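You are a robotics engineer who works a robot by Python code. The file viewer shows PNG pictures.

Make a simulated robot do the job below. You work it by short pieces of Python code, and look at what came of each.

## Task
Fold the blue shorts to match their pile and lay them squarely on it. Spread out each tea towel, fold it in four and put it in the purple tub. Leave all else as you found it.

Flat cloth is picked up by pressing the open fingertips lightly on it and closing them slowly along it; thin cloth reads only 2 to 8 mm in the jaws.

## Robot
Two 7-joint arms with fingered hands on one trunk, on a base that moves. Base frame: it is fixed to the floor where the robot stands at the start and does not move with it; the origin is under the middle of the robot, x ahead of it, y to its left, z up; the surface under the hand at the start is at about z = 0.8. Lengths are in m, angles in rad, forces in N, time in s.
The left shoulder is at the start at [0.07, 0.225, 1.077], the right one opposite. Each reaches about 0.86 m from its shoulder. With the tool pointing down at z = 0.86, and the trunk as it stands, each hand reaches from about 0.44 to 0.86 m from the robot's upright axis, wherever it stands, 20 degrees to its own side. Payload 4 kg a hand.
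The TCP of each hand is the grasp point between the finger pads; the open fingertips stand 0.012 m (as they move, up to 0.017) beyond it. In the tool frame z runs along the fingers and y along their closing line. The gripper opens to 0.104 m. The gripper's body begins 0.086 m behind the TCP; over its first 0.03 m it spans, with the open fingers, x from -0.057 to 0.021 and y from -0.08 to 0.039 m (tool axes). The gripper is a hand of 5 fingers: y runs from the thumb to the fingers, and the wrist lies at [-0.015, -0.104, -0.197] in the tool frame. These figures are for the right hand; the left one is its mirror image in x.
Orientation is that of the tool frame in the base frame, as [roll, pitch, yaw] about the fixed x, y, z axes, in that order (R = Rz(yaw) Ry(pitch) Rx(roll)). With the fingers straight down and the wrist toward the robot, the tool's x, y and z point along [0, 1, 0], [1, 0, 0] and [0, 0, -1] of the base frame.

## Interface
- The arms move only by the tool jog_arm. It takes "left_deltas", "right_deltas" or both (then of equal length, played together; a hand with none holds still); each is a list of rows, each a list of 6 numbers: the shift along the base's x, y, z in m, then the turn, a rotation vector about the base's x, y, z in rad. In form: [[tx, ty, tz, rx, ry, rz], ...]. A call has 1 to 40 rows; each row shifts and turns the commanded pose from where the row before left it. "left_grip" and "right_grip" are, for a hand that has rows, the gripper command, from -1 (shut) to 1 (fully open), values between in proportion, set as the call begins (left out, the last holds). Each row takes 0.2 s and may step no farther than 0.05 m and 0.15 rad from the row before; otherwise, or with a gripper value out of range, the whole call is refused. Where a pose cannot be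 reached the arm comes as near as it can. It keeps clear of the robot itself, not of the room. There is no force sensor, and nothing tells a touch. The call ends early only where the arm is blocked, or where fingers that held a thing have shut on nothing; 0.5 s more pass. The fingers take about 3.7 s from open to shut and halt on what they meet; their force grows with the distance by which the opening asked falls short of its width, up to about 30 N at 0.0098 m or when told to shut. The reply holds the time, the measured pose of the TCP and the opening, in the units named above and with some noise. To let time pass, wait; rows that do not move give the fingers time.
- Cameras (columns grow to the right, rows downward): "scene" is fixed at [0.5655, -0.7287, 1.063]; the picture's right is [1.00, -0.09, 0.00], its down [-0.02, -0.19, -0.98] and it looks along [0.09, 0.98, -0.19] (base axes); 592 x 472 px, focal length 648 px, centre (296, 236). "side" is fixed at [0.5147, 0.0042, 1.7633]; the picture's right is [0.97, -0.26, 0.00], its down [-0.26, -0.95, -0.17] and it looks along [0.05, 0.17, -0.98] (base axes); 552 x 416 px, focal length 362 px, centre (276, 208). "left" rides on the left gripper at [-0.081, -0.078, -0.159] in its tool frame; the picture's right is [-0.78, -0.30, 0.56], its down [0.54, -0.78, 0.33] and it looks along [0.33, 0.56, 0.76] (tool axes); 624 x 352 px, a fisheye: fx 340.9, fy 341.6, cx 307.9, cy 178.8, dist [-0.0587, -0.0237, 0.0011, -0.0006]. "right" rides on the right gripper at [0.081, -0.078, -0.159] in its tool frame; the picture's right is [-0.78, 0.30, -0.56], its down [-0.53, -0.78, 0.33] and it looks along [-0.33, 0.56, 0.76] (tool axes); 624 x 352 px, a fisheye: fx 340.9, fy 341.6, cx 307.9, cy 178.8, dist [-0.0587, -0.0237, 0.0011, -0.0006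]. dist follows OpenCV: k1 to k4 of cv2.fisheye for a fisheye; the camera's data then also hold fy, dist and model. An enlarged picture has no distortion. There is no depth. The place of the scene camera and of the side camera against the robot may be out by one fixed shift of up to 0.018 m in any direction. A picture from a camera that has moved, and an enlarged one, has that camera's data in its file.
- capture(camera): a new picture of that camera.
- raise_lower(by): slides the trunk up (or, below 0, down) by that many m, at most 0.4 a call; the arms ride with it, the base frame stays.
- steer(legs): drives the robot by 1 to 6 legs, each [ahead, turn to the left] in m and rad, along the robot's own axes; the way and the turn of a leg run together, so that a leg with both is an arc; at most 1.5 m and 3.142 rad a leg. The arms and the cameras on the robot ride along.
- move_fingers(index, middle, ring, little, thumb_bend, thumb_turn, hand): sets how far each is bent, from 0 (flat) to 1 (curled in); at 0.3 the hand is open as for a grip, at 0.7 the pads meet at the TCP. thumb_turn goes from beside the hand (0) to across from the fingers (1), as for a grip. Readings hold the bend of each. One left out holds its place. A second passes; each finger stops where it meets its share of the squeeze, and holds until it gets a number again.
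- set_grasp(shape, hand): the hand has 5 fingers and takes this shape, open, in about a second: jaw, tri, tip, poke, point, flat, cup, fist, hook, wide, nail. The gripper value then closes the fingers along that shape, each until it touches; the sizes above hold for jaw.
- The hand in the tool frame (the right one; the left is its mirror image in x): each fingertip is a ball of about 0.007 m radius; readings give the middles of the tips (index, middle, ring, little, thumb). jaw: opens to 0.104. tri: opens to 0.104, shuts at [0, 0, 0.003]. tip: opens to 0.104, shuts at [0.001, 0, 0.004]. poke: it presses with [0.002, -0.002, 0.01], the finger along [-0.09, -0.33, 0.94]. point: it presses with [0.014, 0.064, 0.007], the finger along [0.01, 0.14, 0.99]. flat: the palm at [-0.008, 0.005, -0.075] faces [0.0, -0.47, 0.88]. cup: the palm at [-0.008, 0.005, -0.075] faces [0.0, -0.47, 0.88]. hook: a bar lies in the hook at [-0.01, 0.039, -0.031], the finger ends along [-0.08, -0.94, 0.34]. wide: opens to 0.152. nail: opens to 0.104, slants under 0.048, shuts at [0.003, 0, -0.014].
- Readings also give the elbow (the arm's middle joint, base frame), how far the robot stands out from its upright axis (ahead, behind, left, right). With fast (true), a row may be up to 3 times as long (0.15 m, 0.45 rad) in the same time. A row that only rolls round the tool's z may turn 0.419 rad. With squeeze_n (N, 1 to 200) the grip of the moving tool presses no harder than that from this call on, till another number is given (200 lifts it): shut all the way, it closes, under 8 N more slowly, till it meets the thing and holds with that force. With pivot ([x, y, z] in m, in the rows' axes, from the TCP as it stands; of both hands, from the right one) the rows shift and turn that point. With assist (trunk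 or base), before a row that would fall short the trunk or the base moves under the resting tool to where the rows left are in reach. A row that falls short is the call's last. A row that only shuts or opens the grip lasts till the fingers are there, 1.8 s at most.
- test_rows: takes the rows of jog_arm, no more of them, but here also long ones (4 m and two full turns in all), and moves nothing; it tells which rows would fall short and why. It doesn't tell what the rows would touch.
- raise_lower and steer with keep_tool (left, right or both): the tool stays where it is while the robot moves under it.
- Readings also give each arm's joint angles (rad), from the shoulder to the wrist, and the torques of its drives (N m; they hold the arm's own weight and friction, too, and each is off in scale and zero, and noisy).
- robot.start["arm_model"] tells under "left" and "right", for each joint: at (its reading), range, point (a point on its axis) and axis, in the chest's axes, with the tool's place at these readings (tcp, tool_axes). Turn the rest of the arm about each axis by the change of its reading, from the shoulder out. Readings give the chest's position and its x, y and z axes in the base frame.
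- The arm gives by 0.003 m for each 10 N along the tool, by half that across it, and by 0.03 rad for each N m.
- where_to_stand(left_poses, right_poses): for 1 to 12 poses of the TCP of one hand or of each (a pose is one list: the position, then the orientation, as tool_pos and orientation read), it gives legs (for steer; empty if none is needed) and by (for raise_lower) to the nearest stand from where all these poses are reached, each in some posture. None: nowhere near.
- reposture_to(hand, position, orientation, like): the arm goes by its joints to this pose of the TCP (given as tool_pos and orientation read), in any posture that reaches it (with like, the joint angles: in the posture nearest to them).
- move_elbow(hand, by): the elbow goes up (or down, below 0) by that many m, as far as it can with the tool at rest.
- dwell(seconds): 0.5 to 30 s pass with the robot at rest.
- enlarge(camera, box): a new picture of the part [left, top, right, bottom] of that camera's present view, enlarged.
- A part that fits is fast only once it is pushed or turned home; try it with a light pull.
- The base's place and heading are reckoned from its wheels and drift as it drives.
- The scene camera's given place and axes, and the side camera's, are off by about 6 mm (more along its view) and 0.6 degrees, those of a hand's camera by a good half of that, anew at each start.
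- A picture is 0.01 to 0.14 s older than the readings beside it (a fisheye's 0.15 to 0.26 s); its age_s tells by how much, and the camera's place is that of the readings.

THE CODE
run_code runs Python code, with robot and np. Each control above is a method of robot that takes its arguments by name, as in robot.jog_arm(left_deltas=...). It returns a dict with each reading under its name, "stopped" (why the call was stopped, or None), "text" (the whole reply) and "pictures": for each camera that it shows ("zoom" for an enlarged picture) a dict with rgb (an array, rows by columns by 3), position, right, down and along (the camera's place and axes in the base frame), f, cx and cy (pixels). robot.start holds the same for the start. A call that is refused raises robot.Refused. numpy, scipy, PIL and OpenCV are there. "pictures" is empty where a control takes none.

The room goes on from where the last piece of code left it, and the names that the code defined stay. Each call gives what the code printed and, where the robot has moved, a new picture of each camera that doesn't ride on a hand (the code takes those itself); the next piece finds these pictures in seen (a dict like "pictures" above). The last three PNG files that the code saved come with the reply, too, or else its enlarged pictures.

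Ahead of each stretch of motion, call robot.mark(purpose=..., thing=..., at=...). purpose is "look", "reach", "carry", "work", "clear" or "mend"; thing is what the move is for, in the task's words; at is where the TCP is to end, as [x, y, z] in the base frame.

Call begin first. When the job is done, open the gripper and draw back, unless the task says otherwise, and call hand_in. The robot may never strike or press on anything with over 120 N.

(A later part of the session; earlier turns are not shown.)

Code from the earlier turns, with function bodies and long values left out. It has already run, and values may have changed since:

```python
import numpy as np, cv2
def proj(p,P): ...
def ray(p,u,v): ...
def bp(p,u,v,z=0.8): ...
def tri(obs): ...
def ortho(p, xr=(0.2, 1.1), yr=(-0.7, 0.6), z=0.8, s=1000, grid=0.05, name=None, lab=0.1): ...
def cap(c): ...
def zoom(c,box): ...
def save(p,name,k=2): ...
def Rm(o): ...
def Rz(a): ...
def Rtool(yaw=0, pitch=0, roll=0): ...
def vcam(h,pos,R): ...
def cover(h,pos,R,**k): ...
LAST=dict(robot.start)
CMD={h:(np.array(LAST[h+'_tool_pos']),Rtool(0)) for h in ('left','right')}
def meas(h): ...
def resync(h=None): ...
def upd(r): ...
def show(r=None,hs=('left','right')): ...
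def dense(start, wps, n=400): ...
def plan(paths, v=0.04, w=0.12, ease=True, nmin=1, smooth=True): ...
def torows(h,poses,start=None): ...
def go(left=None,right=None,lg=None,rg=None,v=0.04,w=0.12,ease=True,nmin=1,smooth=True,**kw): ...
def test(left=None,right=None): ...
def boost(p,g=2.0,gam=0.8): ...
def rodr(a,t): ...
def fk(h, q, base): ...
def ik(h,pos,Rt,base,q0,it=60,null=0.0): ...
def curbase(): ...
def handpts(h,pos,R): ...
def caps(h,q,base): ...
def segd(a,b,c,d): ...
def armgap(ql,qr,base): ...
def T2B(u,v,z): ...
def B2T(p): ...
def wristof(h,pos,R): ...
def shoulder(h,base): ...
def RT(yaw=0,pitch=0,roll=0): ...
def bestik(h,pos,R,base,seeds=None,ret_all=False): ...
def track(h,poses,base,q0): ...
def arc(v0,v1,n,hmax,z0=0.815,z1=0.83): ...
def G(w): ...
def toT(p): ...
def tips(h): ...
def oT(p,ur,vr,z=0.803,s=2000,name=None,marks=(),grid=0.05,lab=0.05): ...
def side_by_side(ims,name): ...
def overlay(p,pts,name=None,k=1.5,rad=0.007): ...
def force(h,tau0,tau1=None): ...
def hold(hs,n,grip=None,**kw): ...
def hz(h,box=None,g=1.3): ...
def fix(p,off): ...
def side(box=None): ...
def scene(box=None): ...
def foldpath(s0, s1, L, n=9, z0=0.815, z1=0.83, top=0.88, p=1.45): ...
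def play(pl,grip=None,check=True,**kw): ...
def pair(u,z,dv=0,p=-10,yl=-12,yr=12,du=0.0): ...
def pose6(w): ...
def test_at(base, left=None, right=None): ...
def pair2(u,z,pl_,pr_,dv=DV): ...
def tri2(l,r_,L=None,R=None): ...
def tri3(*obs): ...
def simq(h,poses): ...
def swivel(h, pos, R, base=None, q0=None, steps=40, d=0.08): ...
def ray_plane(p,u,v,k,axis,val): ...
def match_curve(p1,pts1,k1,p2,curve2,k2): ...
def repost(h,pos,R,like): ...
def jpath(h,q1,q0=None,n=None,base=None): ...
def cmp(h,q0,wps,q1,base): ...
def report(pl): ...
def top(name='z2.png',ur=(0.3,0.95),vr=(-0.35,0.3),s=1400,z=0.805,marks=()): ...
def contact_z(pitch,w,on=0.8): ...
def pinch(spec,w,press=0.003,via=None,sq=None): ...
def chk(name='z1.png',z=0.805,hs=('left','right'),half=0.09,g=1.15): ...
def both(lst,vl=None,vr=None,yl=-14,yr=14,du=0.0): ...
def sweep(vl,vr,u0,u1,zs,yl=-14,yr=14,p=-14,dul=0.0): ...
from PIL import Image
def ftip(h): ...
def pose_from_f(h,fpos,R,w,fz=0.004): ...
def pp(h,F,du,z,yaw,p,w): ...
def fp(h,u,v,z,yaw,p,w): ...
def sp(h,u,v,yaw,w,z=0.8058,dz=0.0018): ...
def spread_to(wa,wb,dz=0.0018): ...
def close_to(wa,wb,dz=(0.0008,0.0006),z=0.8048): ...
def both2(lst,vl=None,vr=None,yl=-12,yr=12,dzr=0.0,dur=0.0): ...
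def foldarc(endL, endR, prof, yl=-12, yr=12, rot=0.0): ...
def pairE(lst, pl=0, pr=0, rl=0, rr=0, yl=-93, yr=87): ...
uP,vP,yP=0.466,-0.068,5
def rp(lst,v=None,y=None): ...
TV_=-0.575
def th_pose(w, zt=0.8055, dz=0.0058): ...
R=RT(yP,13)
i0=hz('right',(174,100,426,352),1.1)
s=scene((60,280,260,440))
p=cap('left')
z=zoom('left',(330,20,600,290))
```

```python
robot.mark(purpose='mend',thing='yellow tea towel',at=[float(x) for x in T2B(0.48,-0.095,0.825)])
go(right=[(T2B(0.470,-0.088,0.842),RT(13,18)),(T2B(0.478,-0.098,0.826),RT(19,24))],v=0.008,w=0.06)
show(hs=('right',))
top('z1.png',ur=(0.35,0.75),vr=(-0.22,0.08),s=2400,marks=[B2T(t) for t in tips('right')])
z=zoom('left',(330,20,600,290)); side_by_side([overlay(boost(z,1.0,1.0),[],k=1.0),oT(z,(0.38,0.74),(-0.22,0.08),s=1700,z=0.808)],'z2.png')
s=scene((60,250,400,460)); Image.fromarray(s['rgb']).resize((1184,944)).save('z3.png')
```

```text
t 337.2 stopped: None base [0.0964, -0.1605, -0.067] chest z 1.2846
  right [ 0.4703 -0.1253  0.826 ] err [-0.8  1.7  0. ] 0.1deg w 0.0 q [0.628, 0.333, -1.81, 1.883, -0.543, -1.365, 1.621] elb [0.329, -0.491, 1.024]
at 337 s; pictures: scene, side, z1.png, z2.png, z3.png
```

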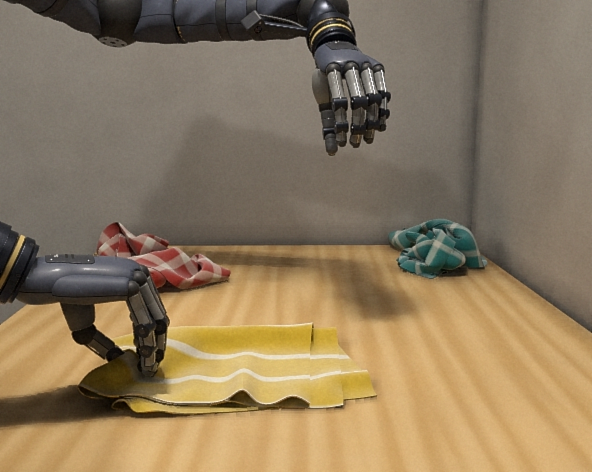

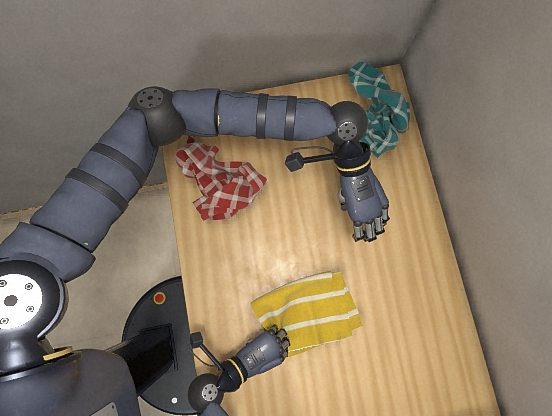

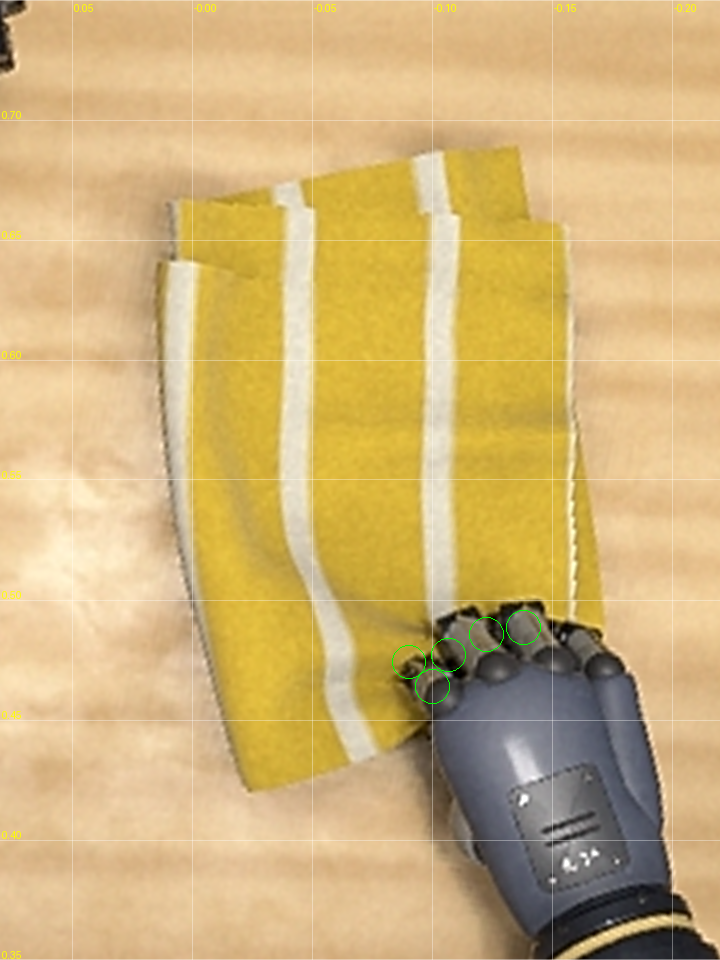

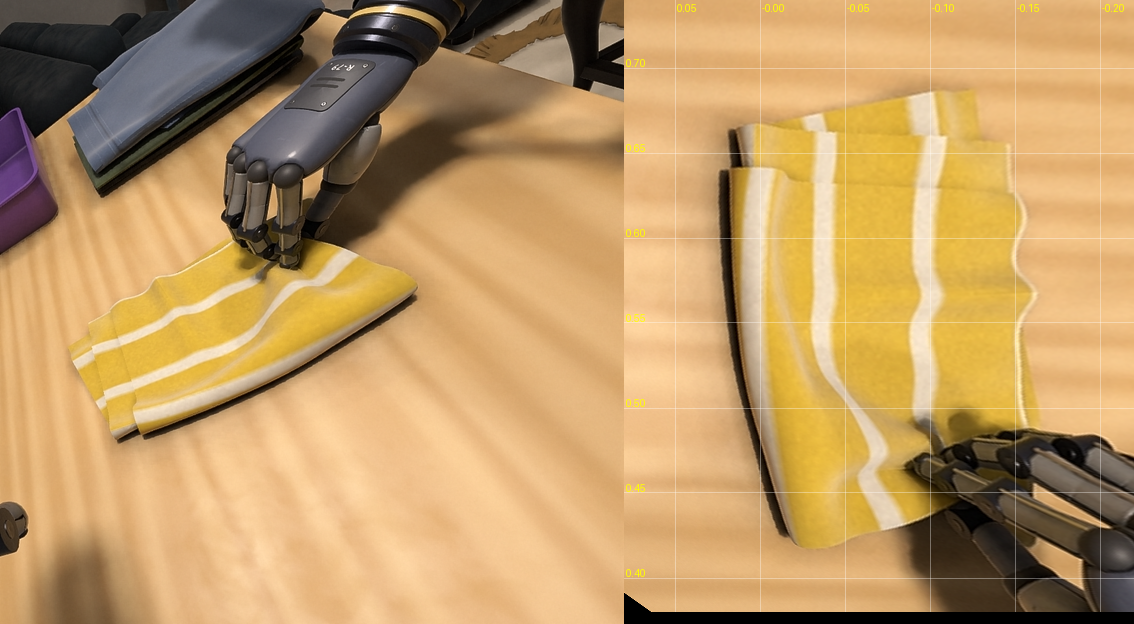

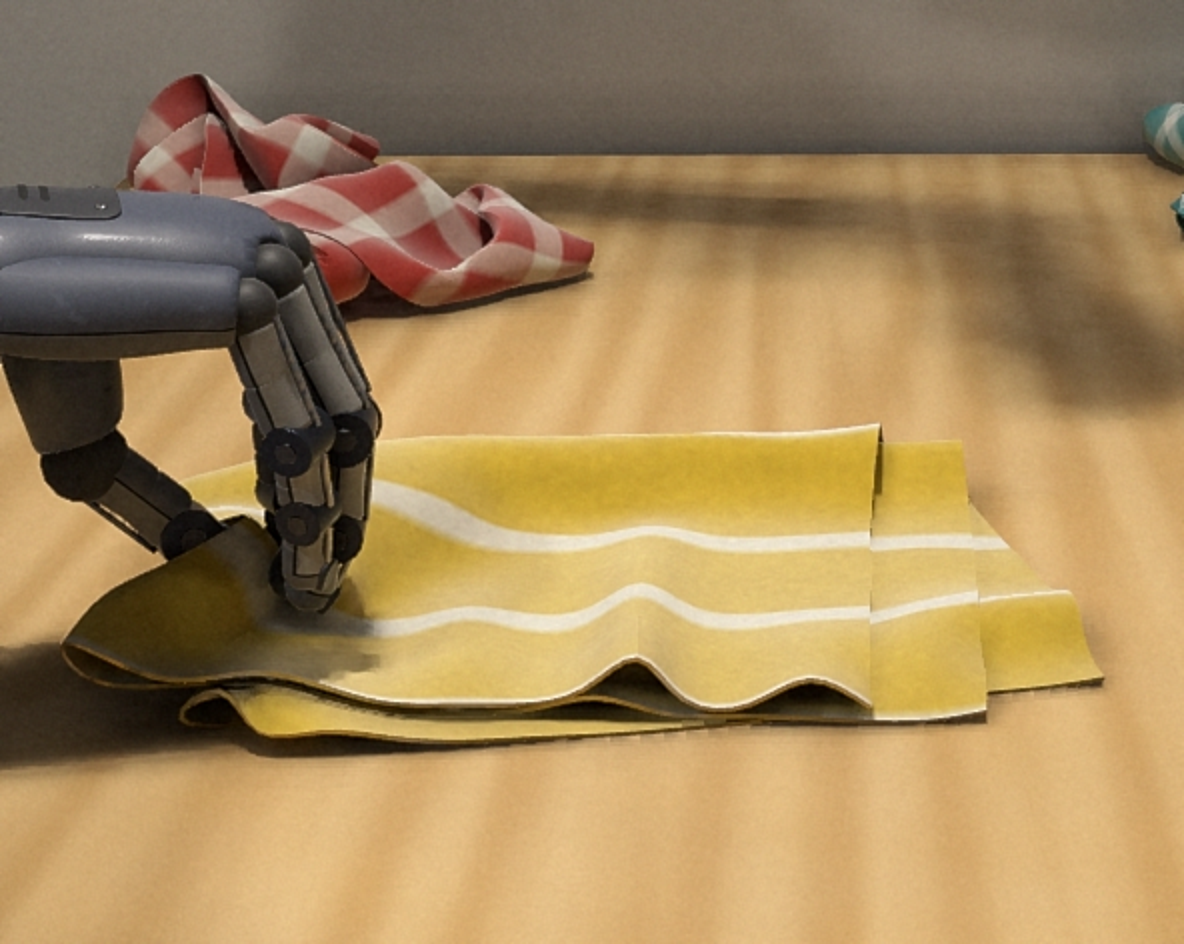

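```python
ap={'left':[(T2B(0.645,-0.04,0.93),RT(-86,4,1)),(T2B(0.615,-0.145,0.855),RT(-90,0,0))]}
pl=plan(ap,v=0.035); report(pl)
qs,_=track('left',pl['left'],curbase(),LAST['left_joint angles']); print('gap',min(armgap(q,np.array(LAST['right_joint angles']),curbase()) for q in qs))
robot.mark(purpose='mend',thing='yellow tea towel',at=[float(x) for x in T2B(0.615,-0.145,0.82)])
play(pl,{'left':G(0.04)}); show()
chk('z1.png',hs=('left',),half=0.07,z=0.808)
i0=hz('left',(200,110,440,350),1.1)
s=scene((220,330,400,450)); side_by_side([i0,overlay(s,[],k=1.3)],'z2.png')
```

```text
left 10 rows; ikerr 0.0003 elbow end [0.44 0.19 1.13] minz 1.13 max v 0.32 wrist minz 1.05 q end [ 1.02  0.45 -1.45  1.37  1.58 -0.87 -0.84] margin [1.87 0.85 1.12 1.03 0.8  0.82 1.78] max step 0.08
gap 0.07483953634279406
t 340.2 stopped: None base [0.0964, -0.1605, -0.067] chest z 1.2853
  left [ 0.6042 -0.1804  0.8553] err [-0.8  1.9  0.3] 0.3deg w 0.0414 q [1.007, 0.452, -1.433, 1.379, 1.571, -0.873, -0.841] elb [0.448, 0.169, 1.125]
  right [ 0.4702 -0.1251  0.8259] err [-0.9  1.9 -0.1] 0.1deg w 0.0 q [0.627, 0.332, -1.808, 1.88, -0.543, -1.365, 1.623] elb [0.329, -0.49, 1.025]
at 340 s; pictures: scene, side, z1.png, z2.png
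```

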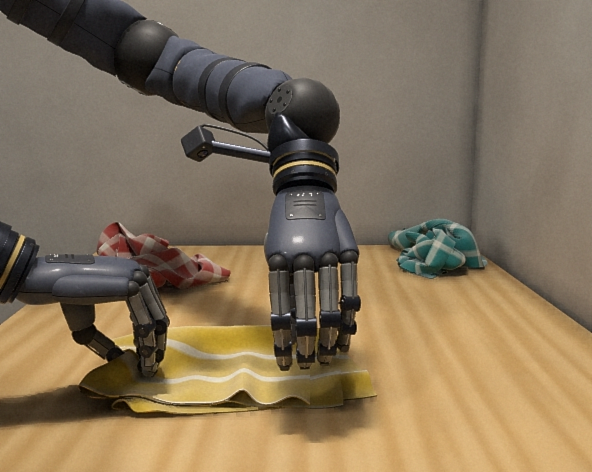

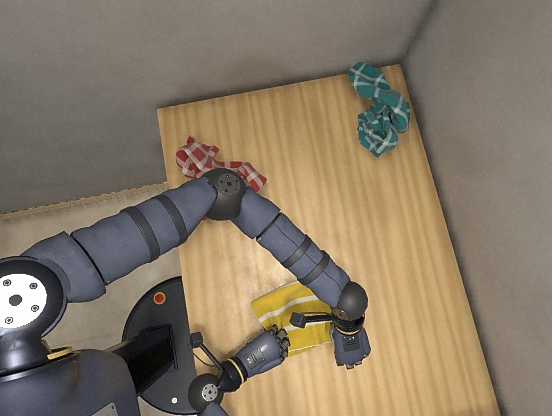

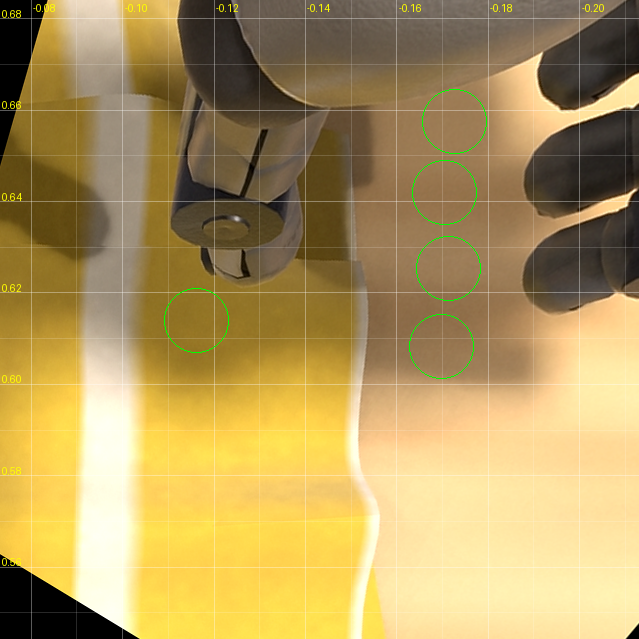

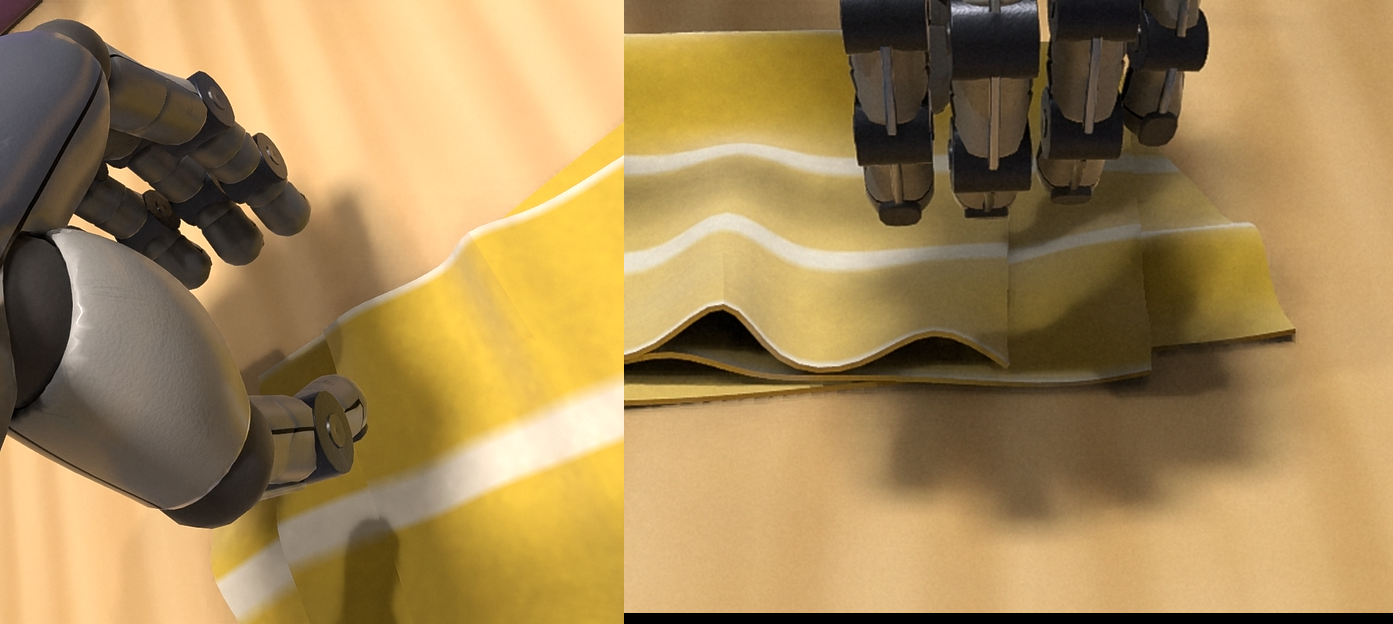

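```python
R=RT(-90,0); uA=0.617
go(left=[(T2B(uA,-0.147,0.832),R),(T2B(uA,-0.147,0.8168),R)],v=0.014)
print(round(float(meas('left')[0][2]-CMD['left'][0][2])*1000,1), np.round([B2T(t) for t in tips('left')],4).tolist())
play({'left':[(T2B(uA,v,0.8168),R) for v in np.linspace(-0.147,-0.128,8)[1:]]},{'left':-1},check=False,squeeze_n=18)
print(np.round(LAST['left_fingertips'],4).tolist())
i0=hz('left',(220,140,420,340),1.1)
s=scene((220,330,400,450)); side_by_side([i0,overlay(s,[],k=1.3)],'z2.png')
```

```text
0.0 [[0.611, -0.172, 0.8126], [0.6279, -0.1735, 0.8131], [0.6447, -0.1726, 0.8175], [0.6602, -0.1749, 0.8294], [0.6166, -0.1184, 0.8145]]
[[-0.0065, 0.0032, 0.004], [0.0106, 0.0063, 0.004], [0.0278, 0.0005, 0.0006], [0.0428, 0.0039, -0.0122], [0.0, -0.0127, 0.0027]]
at 344 s; pictures: scene, side, z2.png
```

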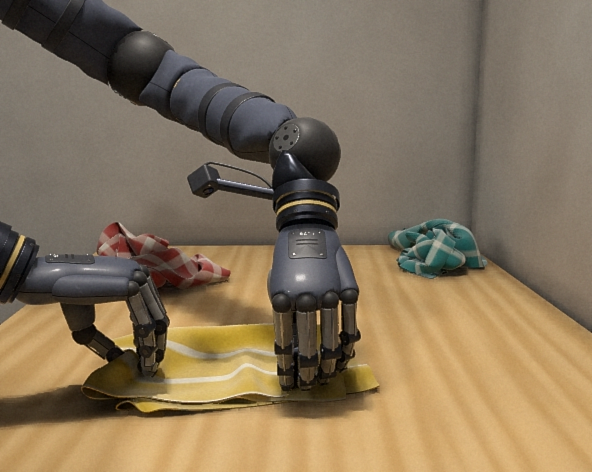

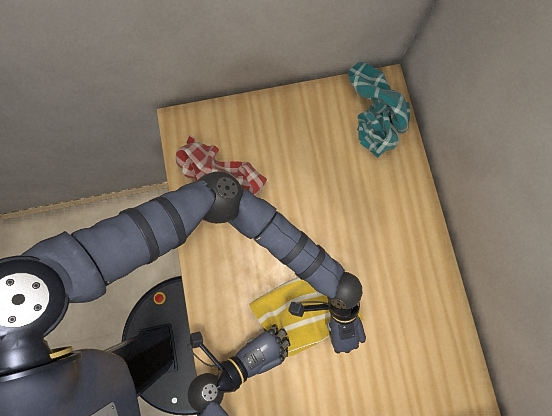

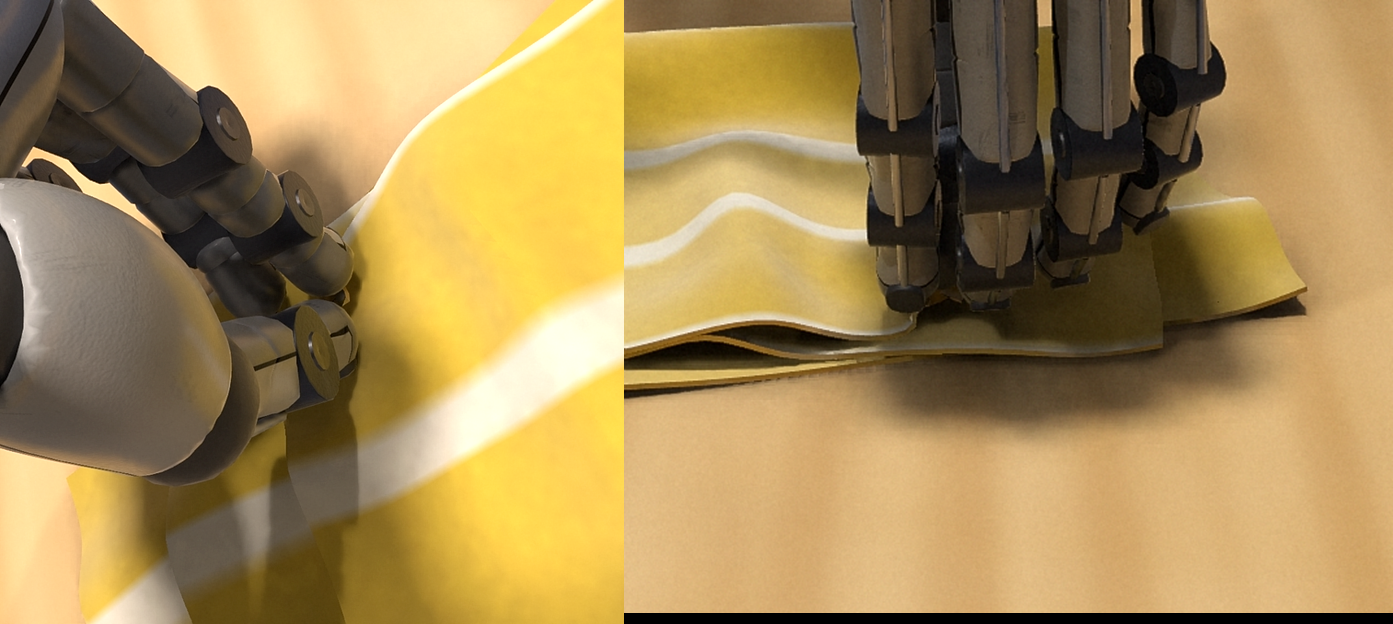

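```python
go(left=[(T2B(uA-0.003,-0.124,0.858),R)],v=0.015)
print(np.round(LAST['left_fingertips'],4).tolist())
i0=hz('left',(220,140,420,340),1.1)
s=scene((200,290,400,450)); side_by_side([i0,overlay(s,[],k=1.3)],'z2.png')
```

```text
[[-0.0063, 0.0033, 0.0049], [0.0107, 0.0014, 0.0045], [0.0277, 0.0012, 0.0004], [0.0432, 0.0024, -0.0124], [0.0008, -0.0048, 0.0035]]
at 346 s; pictures: scene, side, z2.png
```

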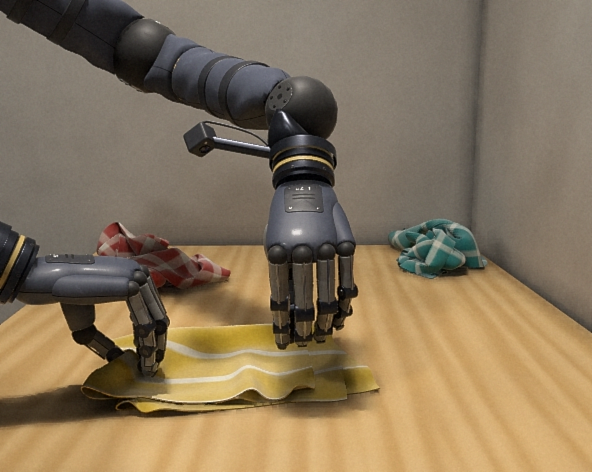

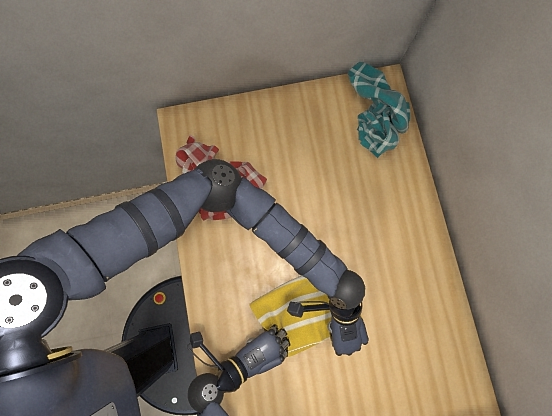

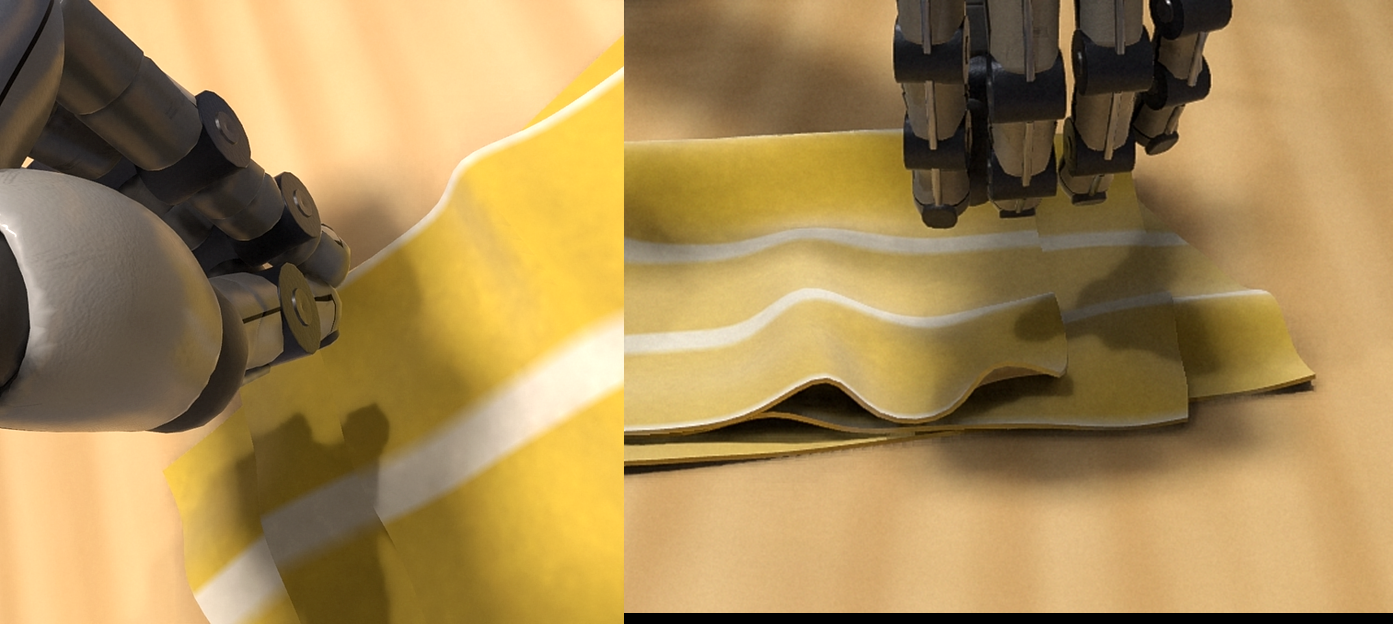

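```python
R=RT(-90,1.5); uA=0.612
go(left=[(T2B(uA,-0.139,0.845),R)],lg=G(0.052),nmin=8,ease=False)
chk('z1.png',hs=('left',),half=0.07,z=0.812)
s=scene((200,290,400,450)); side_by_side([hz('left',(200,110,440,350),1.1),overlay(s,[],k=1.3)],'z2.png')
```

```text
at 348 s; pictures: scene, side, z1.png, z2.png
```

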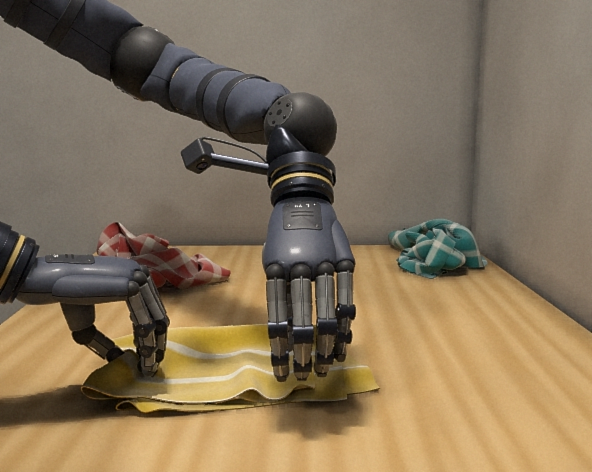

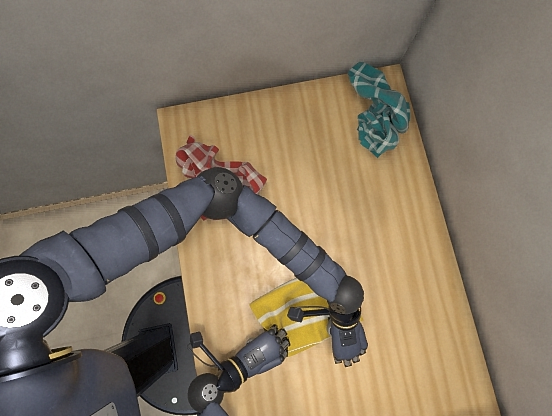

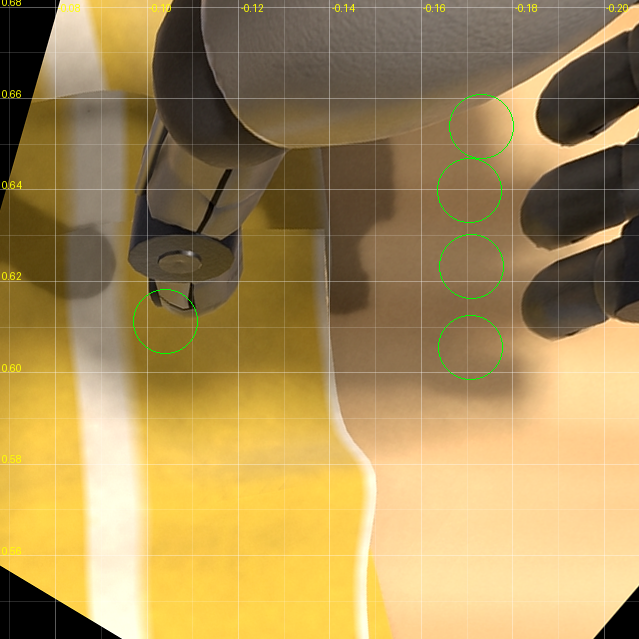

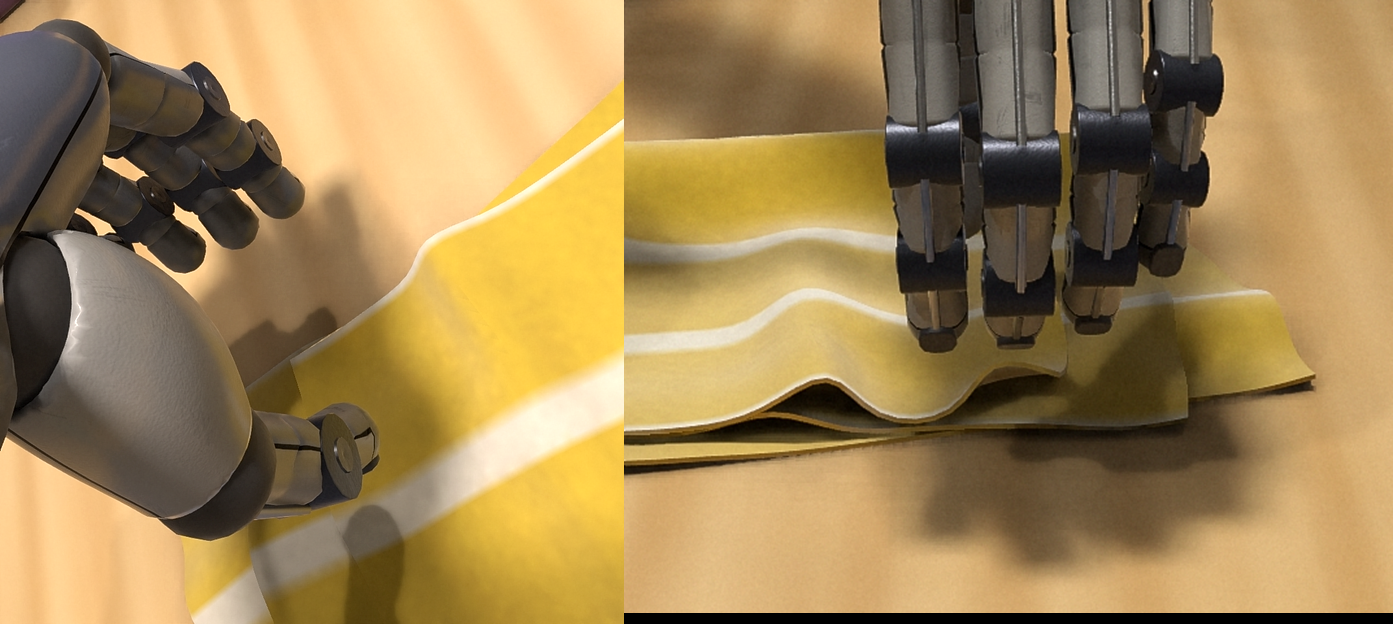

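```python
uA=0.618
go(left=[(T2B(uA,-0.129,0.832),R),(T2B(uA,-0.129,0.8152),R)],v=0.014)
print(round(float(meas('left')[0][2]-CMD['left'][0][2])*1000,1), np.round([B2T(t) for t in tips('left')],4).tolist())
play({'left':[(T2B(uA,v,0.8152),R) for v in np.linspace(-0.129,-0.106,10)[1:]]},{'left':-1},check=False,squeeze_n=18)
print(np.round(LAST['left_fingertips'],4).tolist())
i0=hz('left',(220,140,420,340),1.1)
s=scene((220,320,400,440)); side_by_side([i0,overlay(s,[],k=1.3)],'z2.png')
```

```text
0.8 [[0.6114, -0.1606, 0.8134], [0.629, -0.1607, 0.8139], [0.6457, -0.1603, 0.8166], [0.6598, -0.163, 0.8287], [0.6171, -0.0936, 0.8122]]
[[-0.0062, 0.0045, 0.0033], [0.0117, 0.0032, 0.0047], [0.0274, -0.0004, 0.0012], [0.0418, 0.0027, -0.0118], [-0.0003, -0.0116, 0.0036]]
at 352 s; pictures: scene, side, z2.png
```

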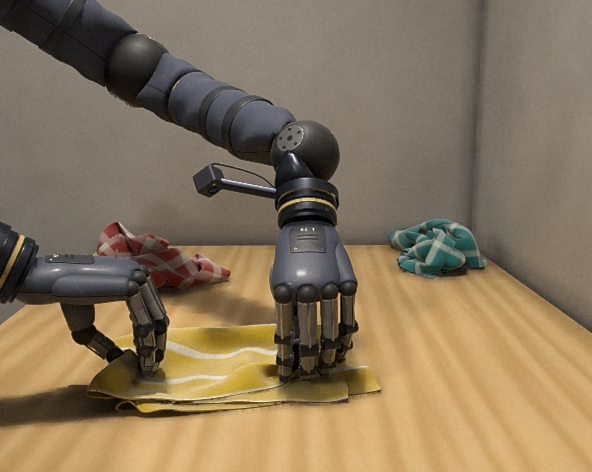

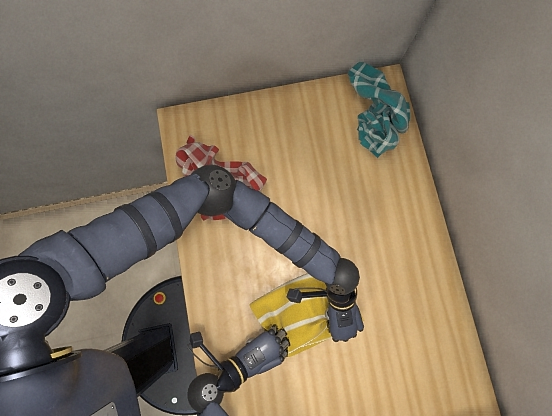

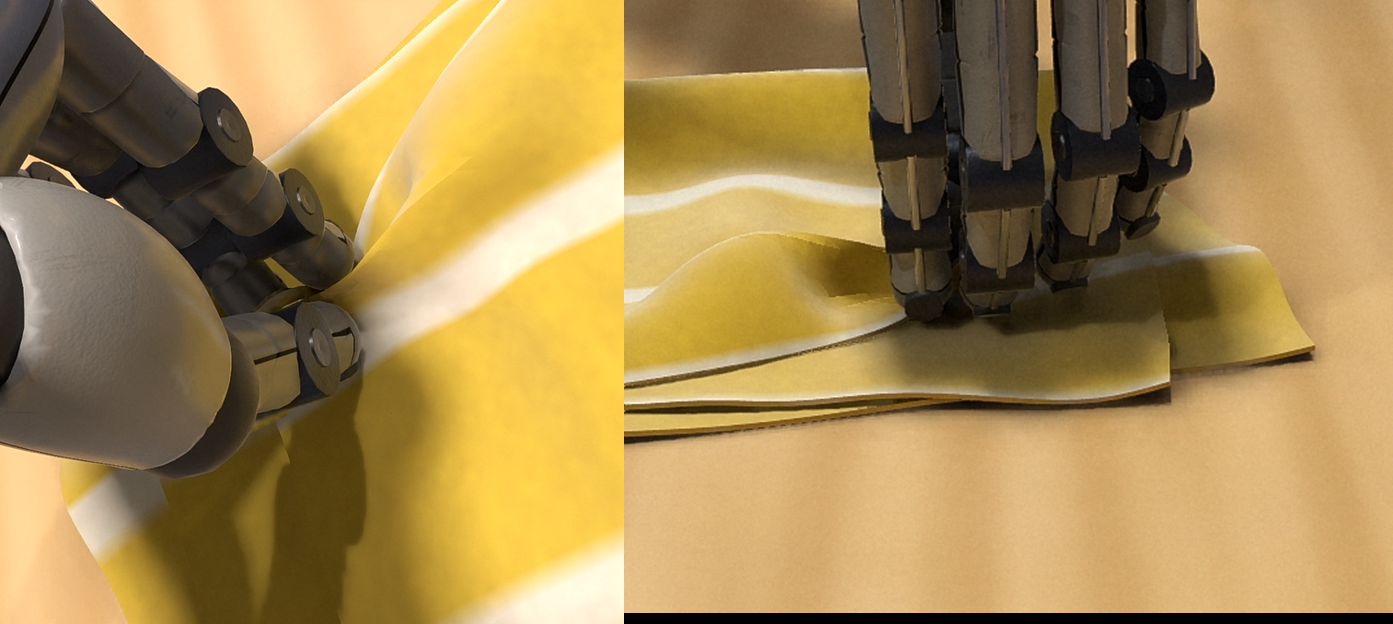

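```python
go(left=[(T2B(uA-0.004,-0.10,0.862),R)],v=0.018)
print(np.round(LAST['left_fingertips'],4).tolist())
s=scene((160,260,400,450)); side_by_side([hz('left',(220,140,420,340),1.1),overlay(s,[],k=1.3)],'z2.png')
for (u,v,z,y,p) in [(0.70,0.08,1.43,-20,45),(0.72,0.10,1.43,-10,45),(0.68,0.08,1.43,-35,45)]:
    hp={'left':[(T2B(0.62,-0.05,1.0),RT(-70,10)),(T2B(0.66,0.03,1.22),RT(-42,28)),(T2B(u,v,z),RT(y,p))]}
    report(plan(hp))
for ro,pi,ya in [(55,10,0),(55,0,10),(65,15,15)]:
    rp_={'right':[(T2B(0.475,-0.10,0.88),RT(19,18)),(T2B(0.52,-0.24,0.96),RT(10,10,25)),(T2B(0.64,-0.24,1.02),RT(ya,pi,ro)),(T2B(0.70,-0.08,1.0),RT(ya,pi,ro))]}
    report(plan(rp_))
```

```text
[[-0.0088, 0.0014, 0.0041], [0.0113, -0.0004, 0.0037], [0.0274, -0.0004, 0.0012], [0.0415, 0.001, -0.0125], [-0.0009, -0.0084, 0.0032]]
left 17 rows; ikerr 0.0 elbow end [0.35 0.35 1.3 ] minz 1.14 max v 0.37 wrist minz 1.07 q end [ 1.62  1.08 -0.91  1.91  1.13 -0.96  0.58] margin [1.35 1.02 1.19 0.48 1.23 1.04 2.13] max step 0.12
left 17 rows; ikerr 0.0 elbow end [0.36 0.35 1.31] minz 1.14 max v 0.37 wrist minz 1.07 q end [ 1.63  1.04 -0.93  1.9   0.93 -1.08  0.72] margin [1.33 1.02 1.19 0.48 1.23 0.93 2.13] max step 0.13
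left 17 rows; ikerr 0.0 elbow end [0.33 0.36 1.3 ] minz 1.14 max v 0.37 wrist minz 1.07 q end [ 1.57  1.15 -0.86  1.83  1.58 -0.83  0.16] margin [1.4  1.02 1.19 0.49 1.23 1.13 2.13] max step 0.12
right 16 rows; ikerr 0.0001 elbow end [ 0.42 -0.51  1.1 ] minz 1.03 max v -0.47 wrist minz 0.99 q end [ 0.91  0.48 -1.31  1.62  0.27 -0.43  1.82] margin [1.81 0.75 0.79 0.17 2.41 0.53 1.18] max step 0.2
right 16 rows; ikerr 0.0002 elbow end [ 0.49 -0.47  1.29] minz 1.03 max v -0.47 wrist minz 0.99 q end [ 1.64  0.32 -2.29  1.48  2.04  0.21  0.9 ] margin [1.32 0.72 0.28 0.17 0.82 0.53 1.38] max step 0.78
right 18 rows; ikerr 0.0002 elbow end [ 0.45 -0.51  1.16] minz 1.03 max v -0.47 wrist minz 0.99 q end [ 1.18  0.47 -1.73  1.34  0.76  0.25  1.58] margin [1.67 0.75 0.66 0.16 2.1  0.53 1.33] max step 0.21
at 354 s; pictures: scene, side, z2.png
```

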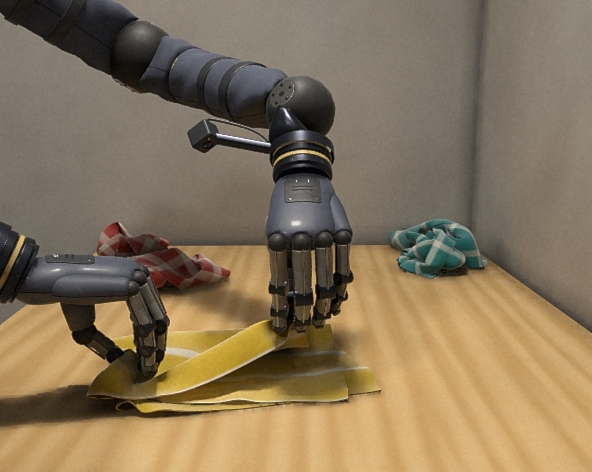

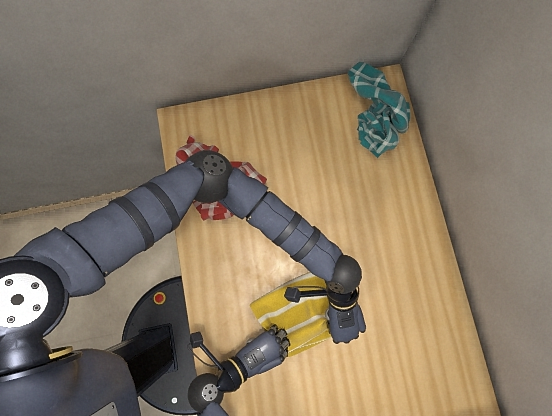

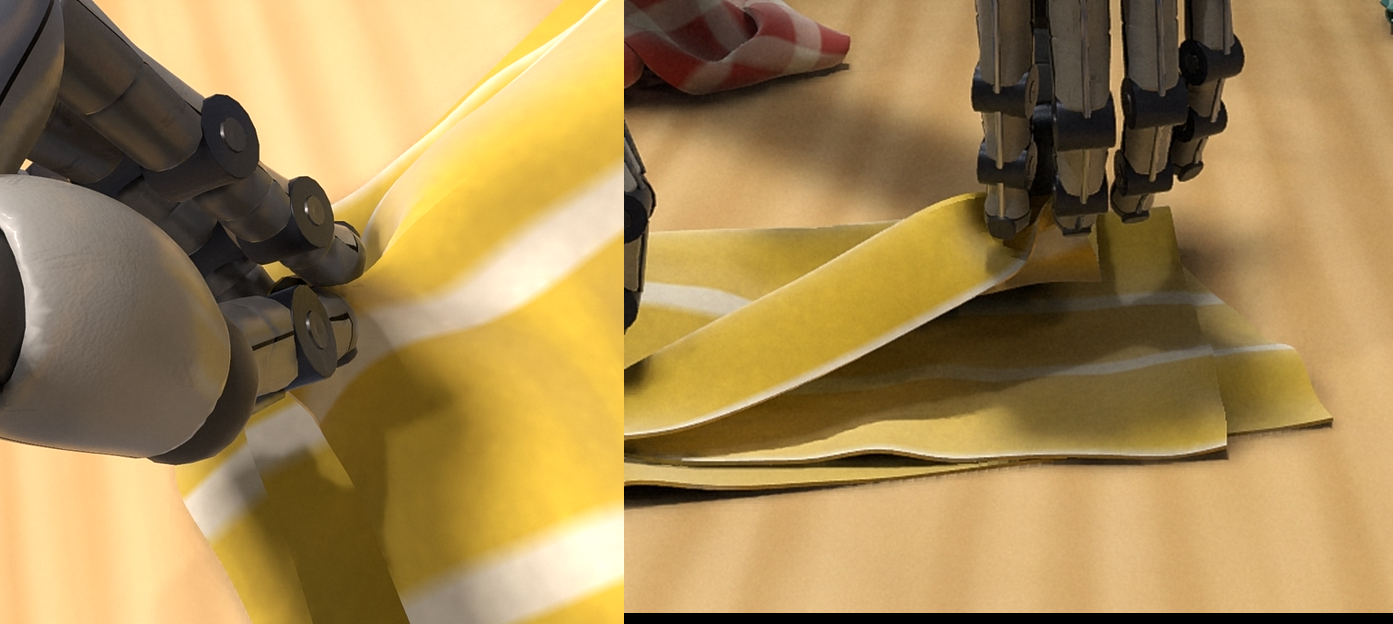

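```python
go(right=[(T2B(0.475,-0.098,0.834),RT(19,20))],rg=G(0.055),nmin=7,ease=False)
go(right=[(T2B(0.468,-0.105,0.875),RT(19,16))],v=0.02)
hp={'left':[(T2B(0.62,-0.05,0.97),RT(-75,8)),(T2B(0.66,0.03,1.20),RT(-42,28)),(T2B(0.70,0.08,1.43),RT(-20,45))],
    'right':[(T2B(0.47,-0.20,0.93),RT(14,12,10)),(T2B(0.53,-0.28,0.99),RT(6,10,28)),(T2B(0.60,-0.27,1.03),RT(0,12,42))]}
pl=plan(hp,v=0.04); report(pl)
robot.mark(purpose='work',thing='yellow tea towel',at=[float(x) for x in hp['left'][-1][0]])
play(pl); show()
robot.dwell(seconds=1.0)
side_by_side([overlay(boost(cap('left'),1.1,1.0),[],k=1.0),overlay(boost(cap('right'),1.1,1.0),[],k=1.0)],'z1.png')
```

```text
left 17 rows; ikerr 0.0 elbow end [0.35 0.35 1.3 ] minz 1.14 max v 0.37 wrist minz 1.07 q end [ 1.61  1.08 -0.9   1.91  1.13 -0.97  0.58] margin [1.35 1.02 1.19 0.47 1.22 1.04 2.12] max step 0.14
right 17 rows; ikerr 0.0003 elbow end [ 0.3  -0.67  1.2 ] minz 1.05 max v -0.5 wrist minz 1.05 q end [ 0.95  1.14 -1.37  2.19  0.31 -0.51  1.79] margin [1.87 0.82 0.85 0.06 2.55 0.53 1.21] max step 0.13
span [0.15  0.541] gap 0.084
t 360.4 stopped: None base [0.0964, -0.1605, -0.067] chest z 1.2844
  left [0.7035 0.039  1.4302] err [-0.1  1.9  0.2] 0.2deg w 0.0 q [1.632, 1.087, -0.925, 1.911, 1.14, -0.958, 0.572] elb [0.365, 0.333, 1.307]
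  right [ 0.5811 -0.3046  1.0294] err [-1.3  1.5 -0.6] 0.2deg w 0.0538 q [0.948, 1.133, -1.375, 2.196, 0.311, -0.513, 1.789] elb [0.263, -0.688, 1.196]
at 362 s; pictures: scene, side, z1.png
```

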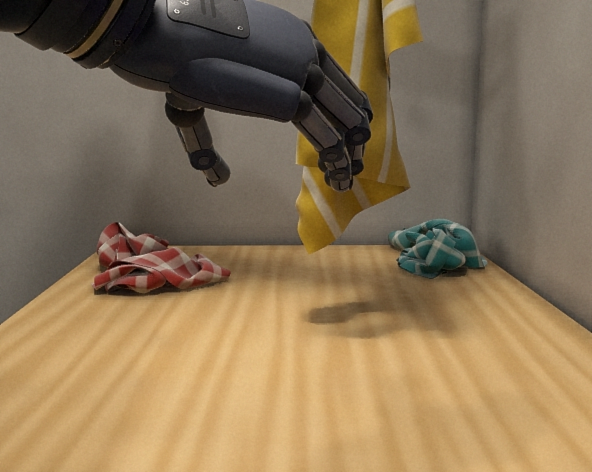

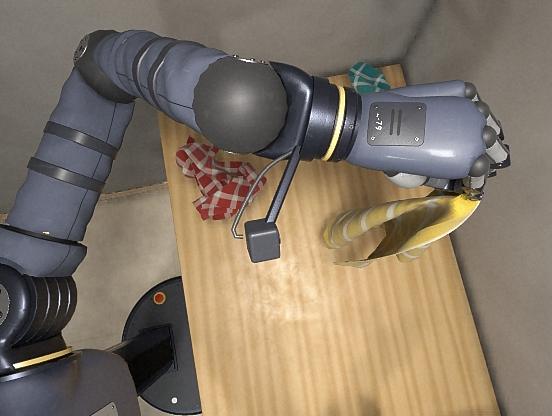

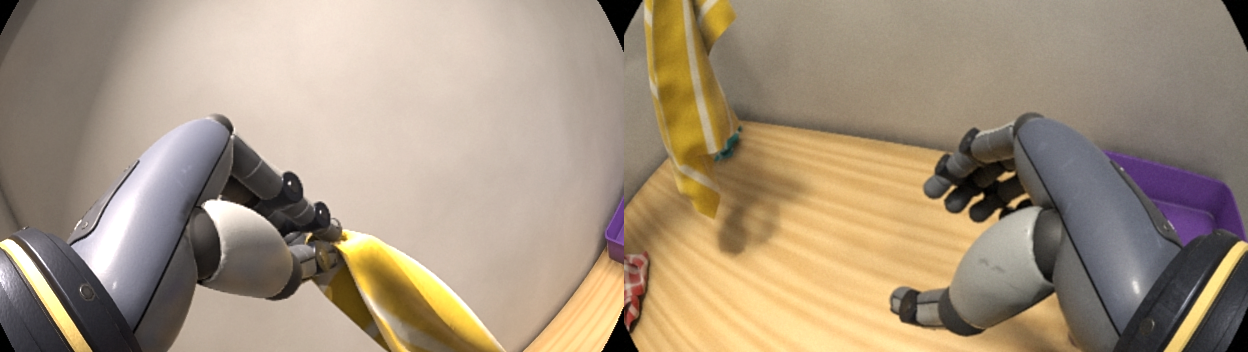

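```python
sd=side((310,170,490,300)); sc=scene((250,0,470,270)); rz=zoom('right',(0,0,230,230))
Image.fromarray(sd['rgb']).resize((1104,832)).save('z1.png')
Image.fromarray(sc['rgb']).resize((1184,944)).save('z2.png')
Image.fromarray(boost(rz,1.2,0.9)['rgb']).resize((936,936)).save('z3.png')
```

```text
at 366 s; pictures: z1.png, z2.png, z3.png
```

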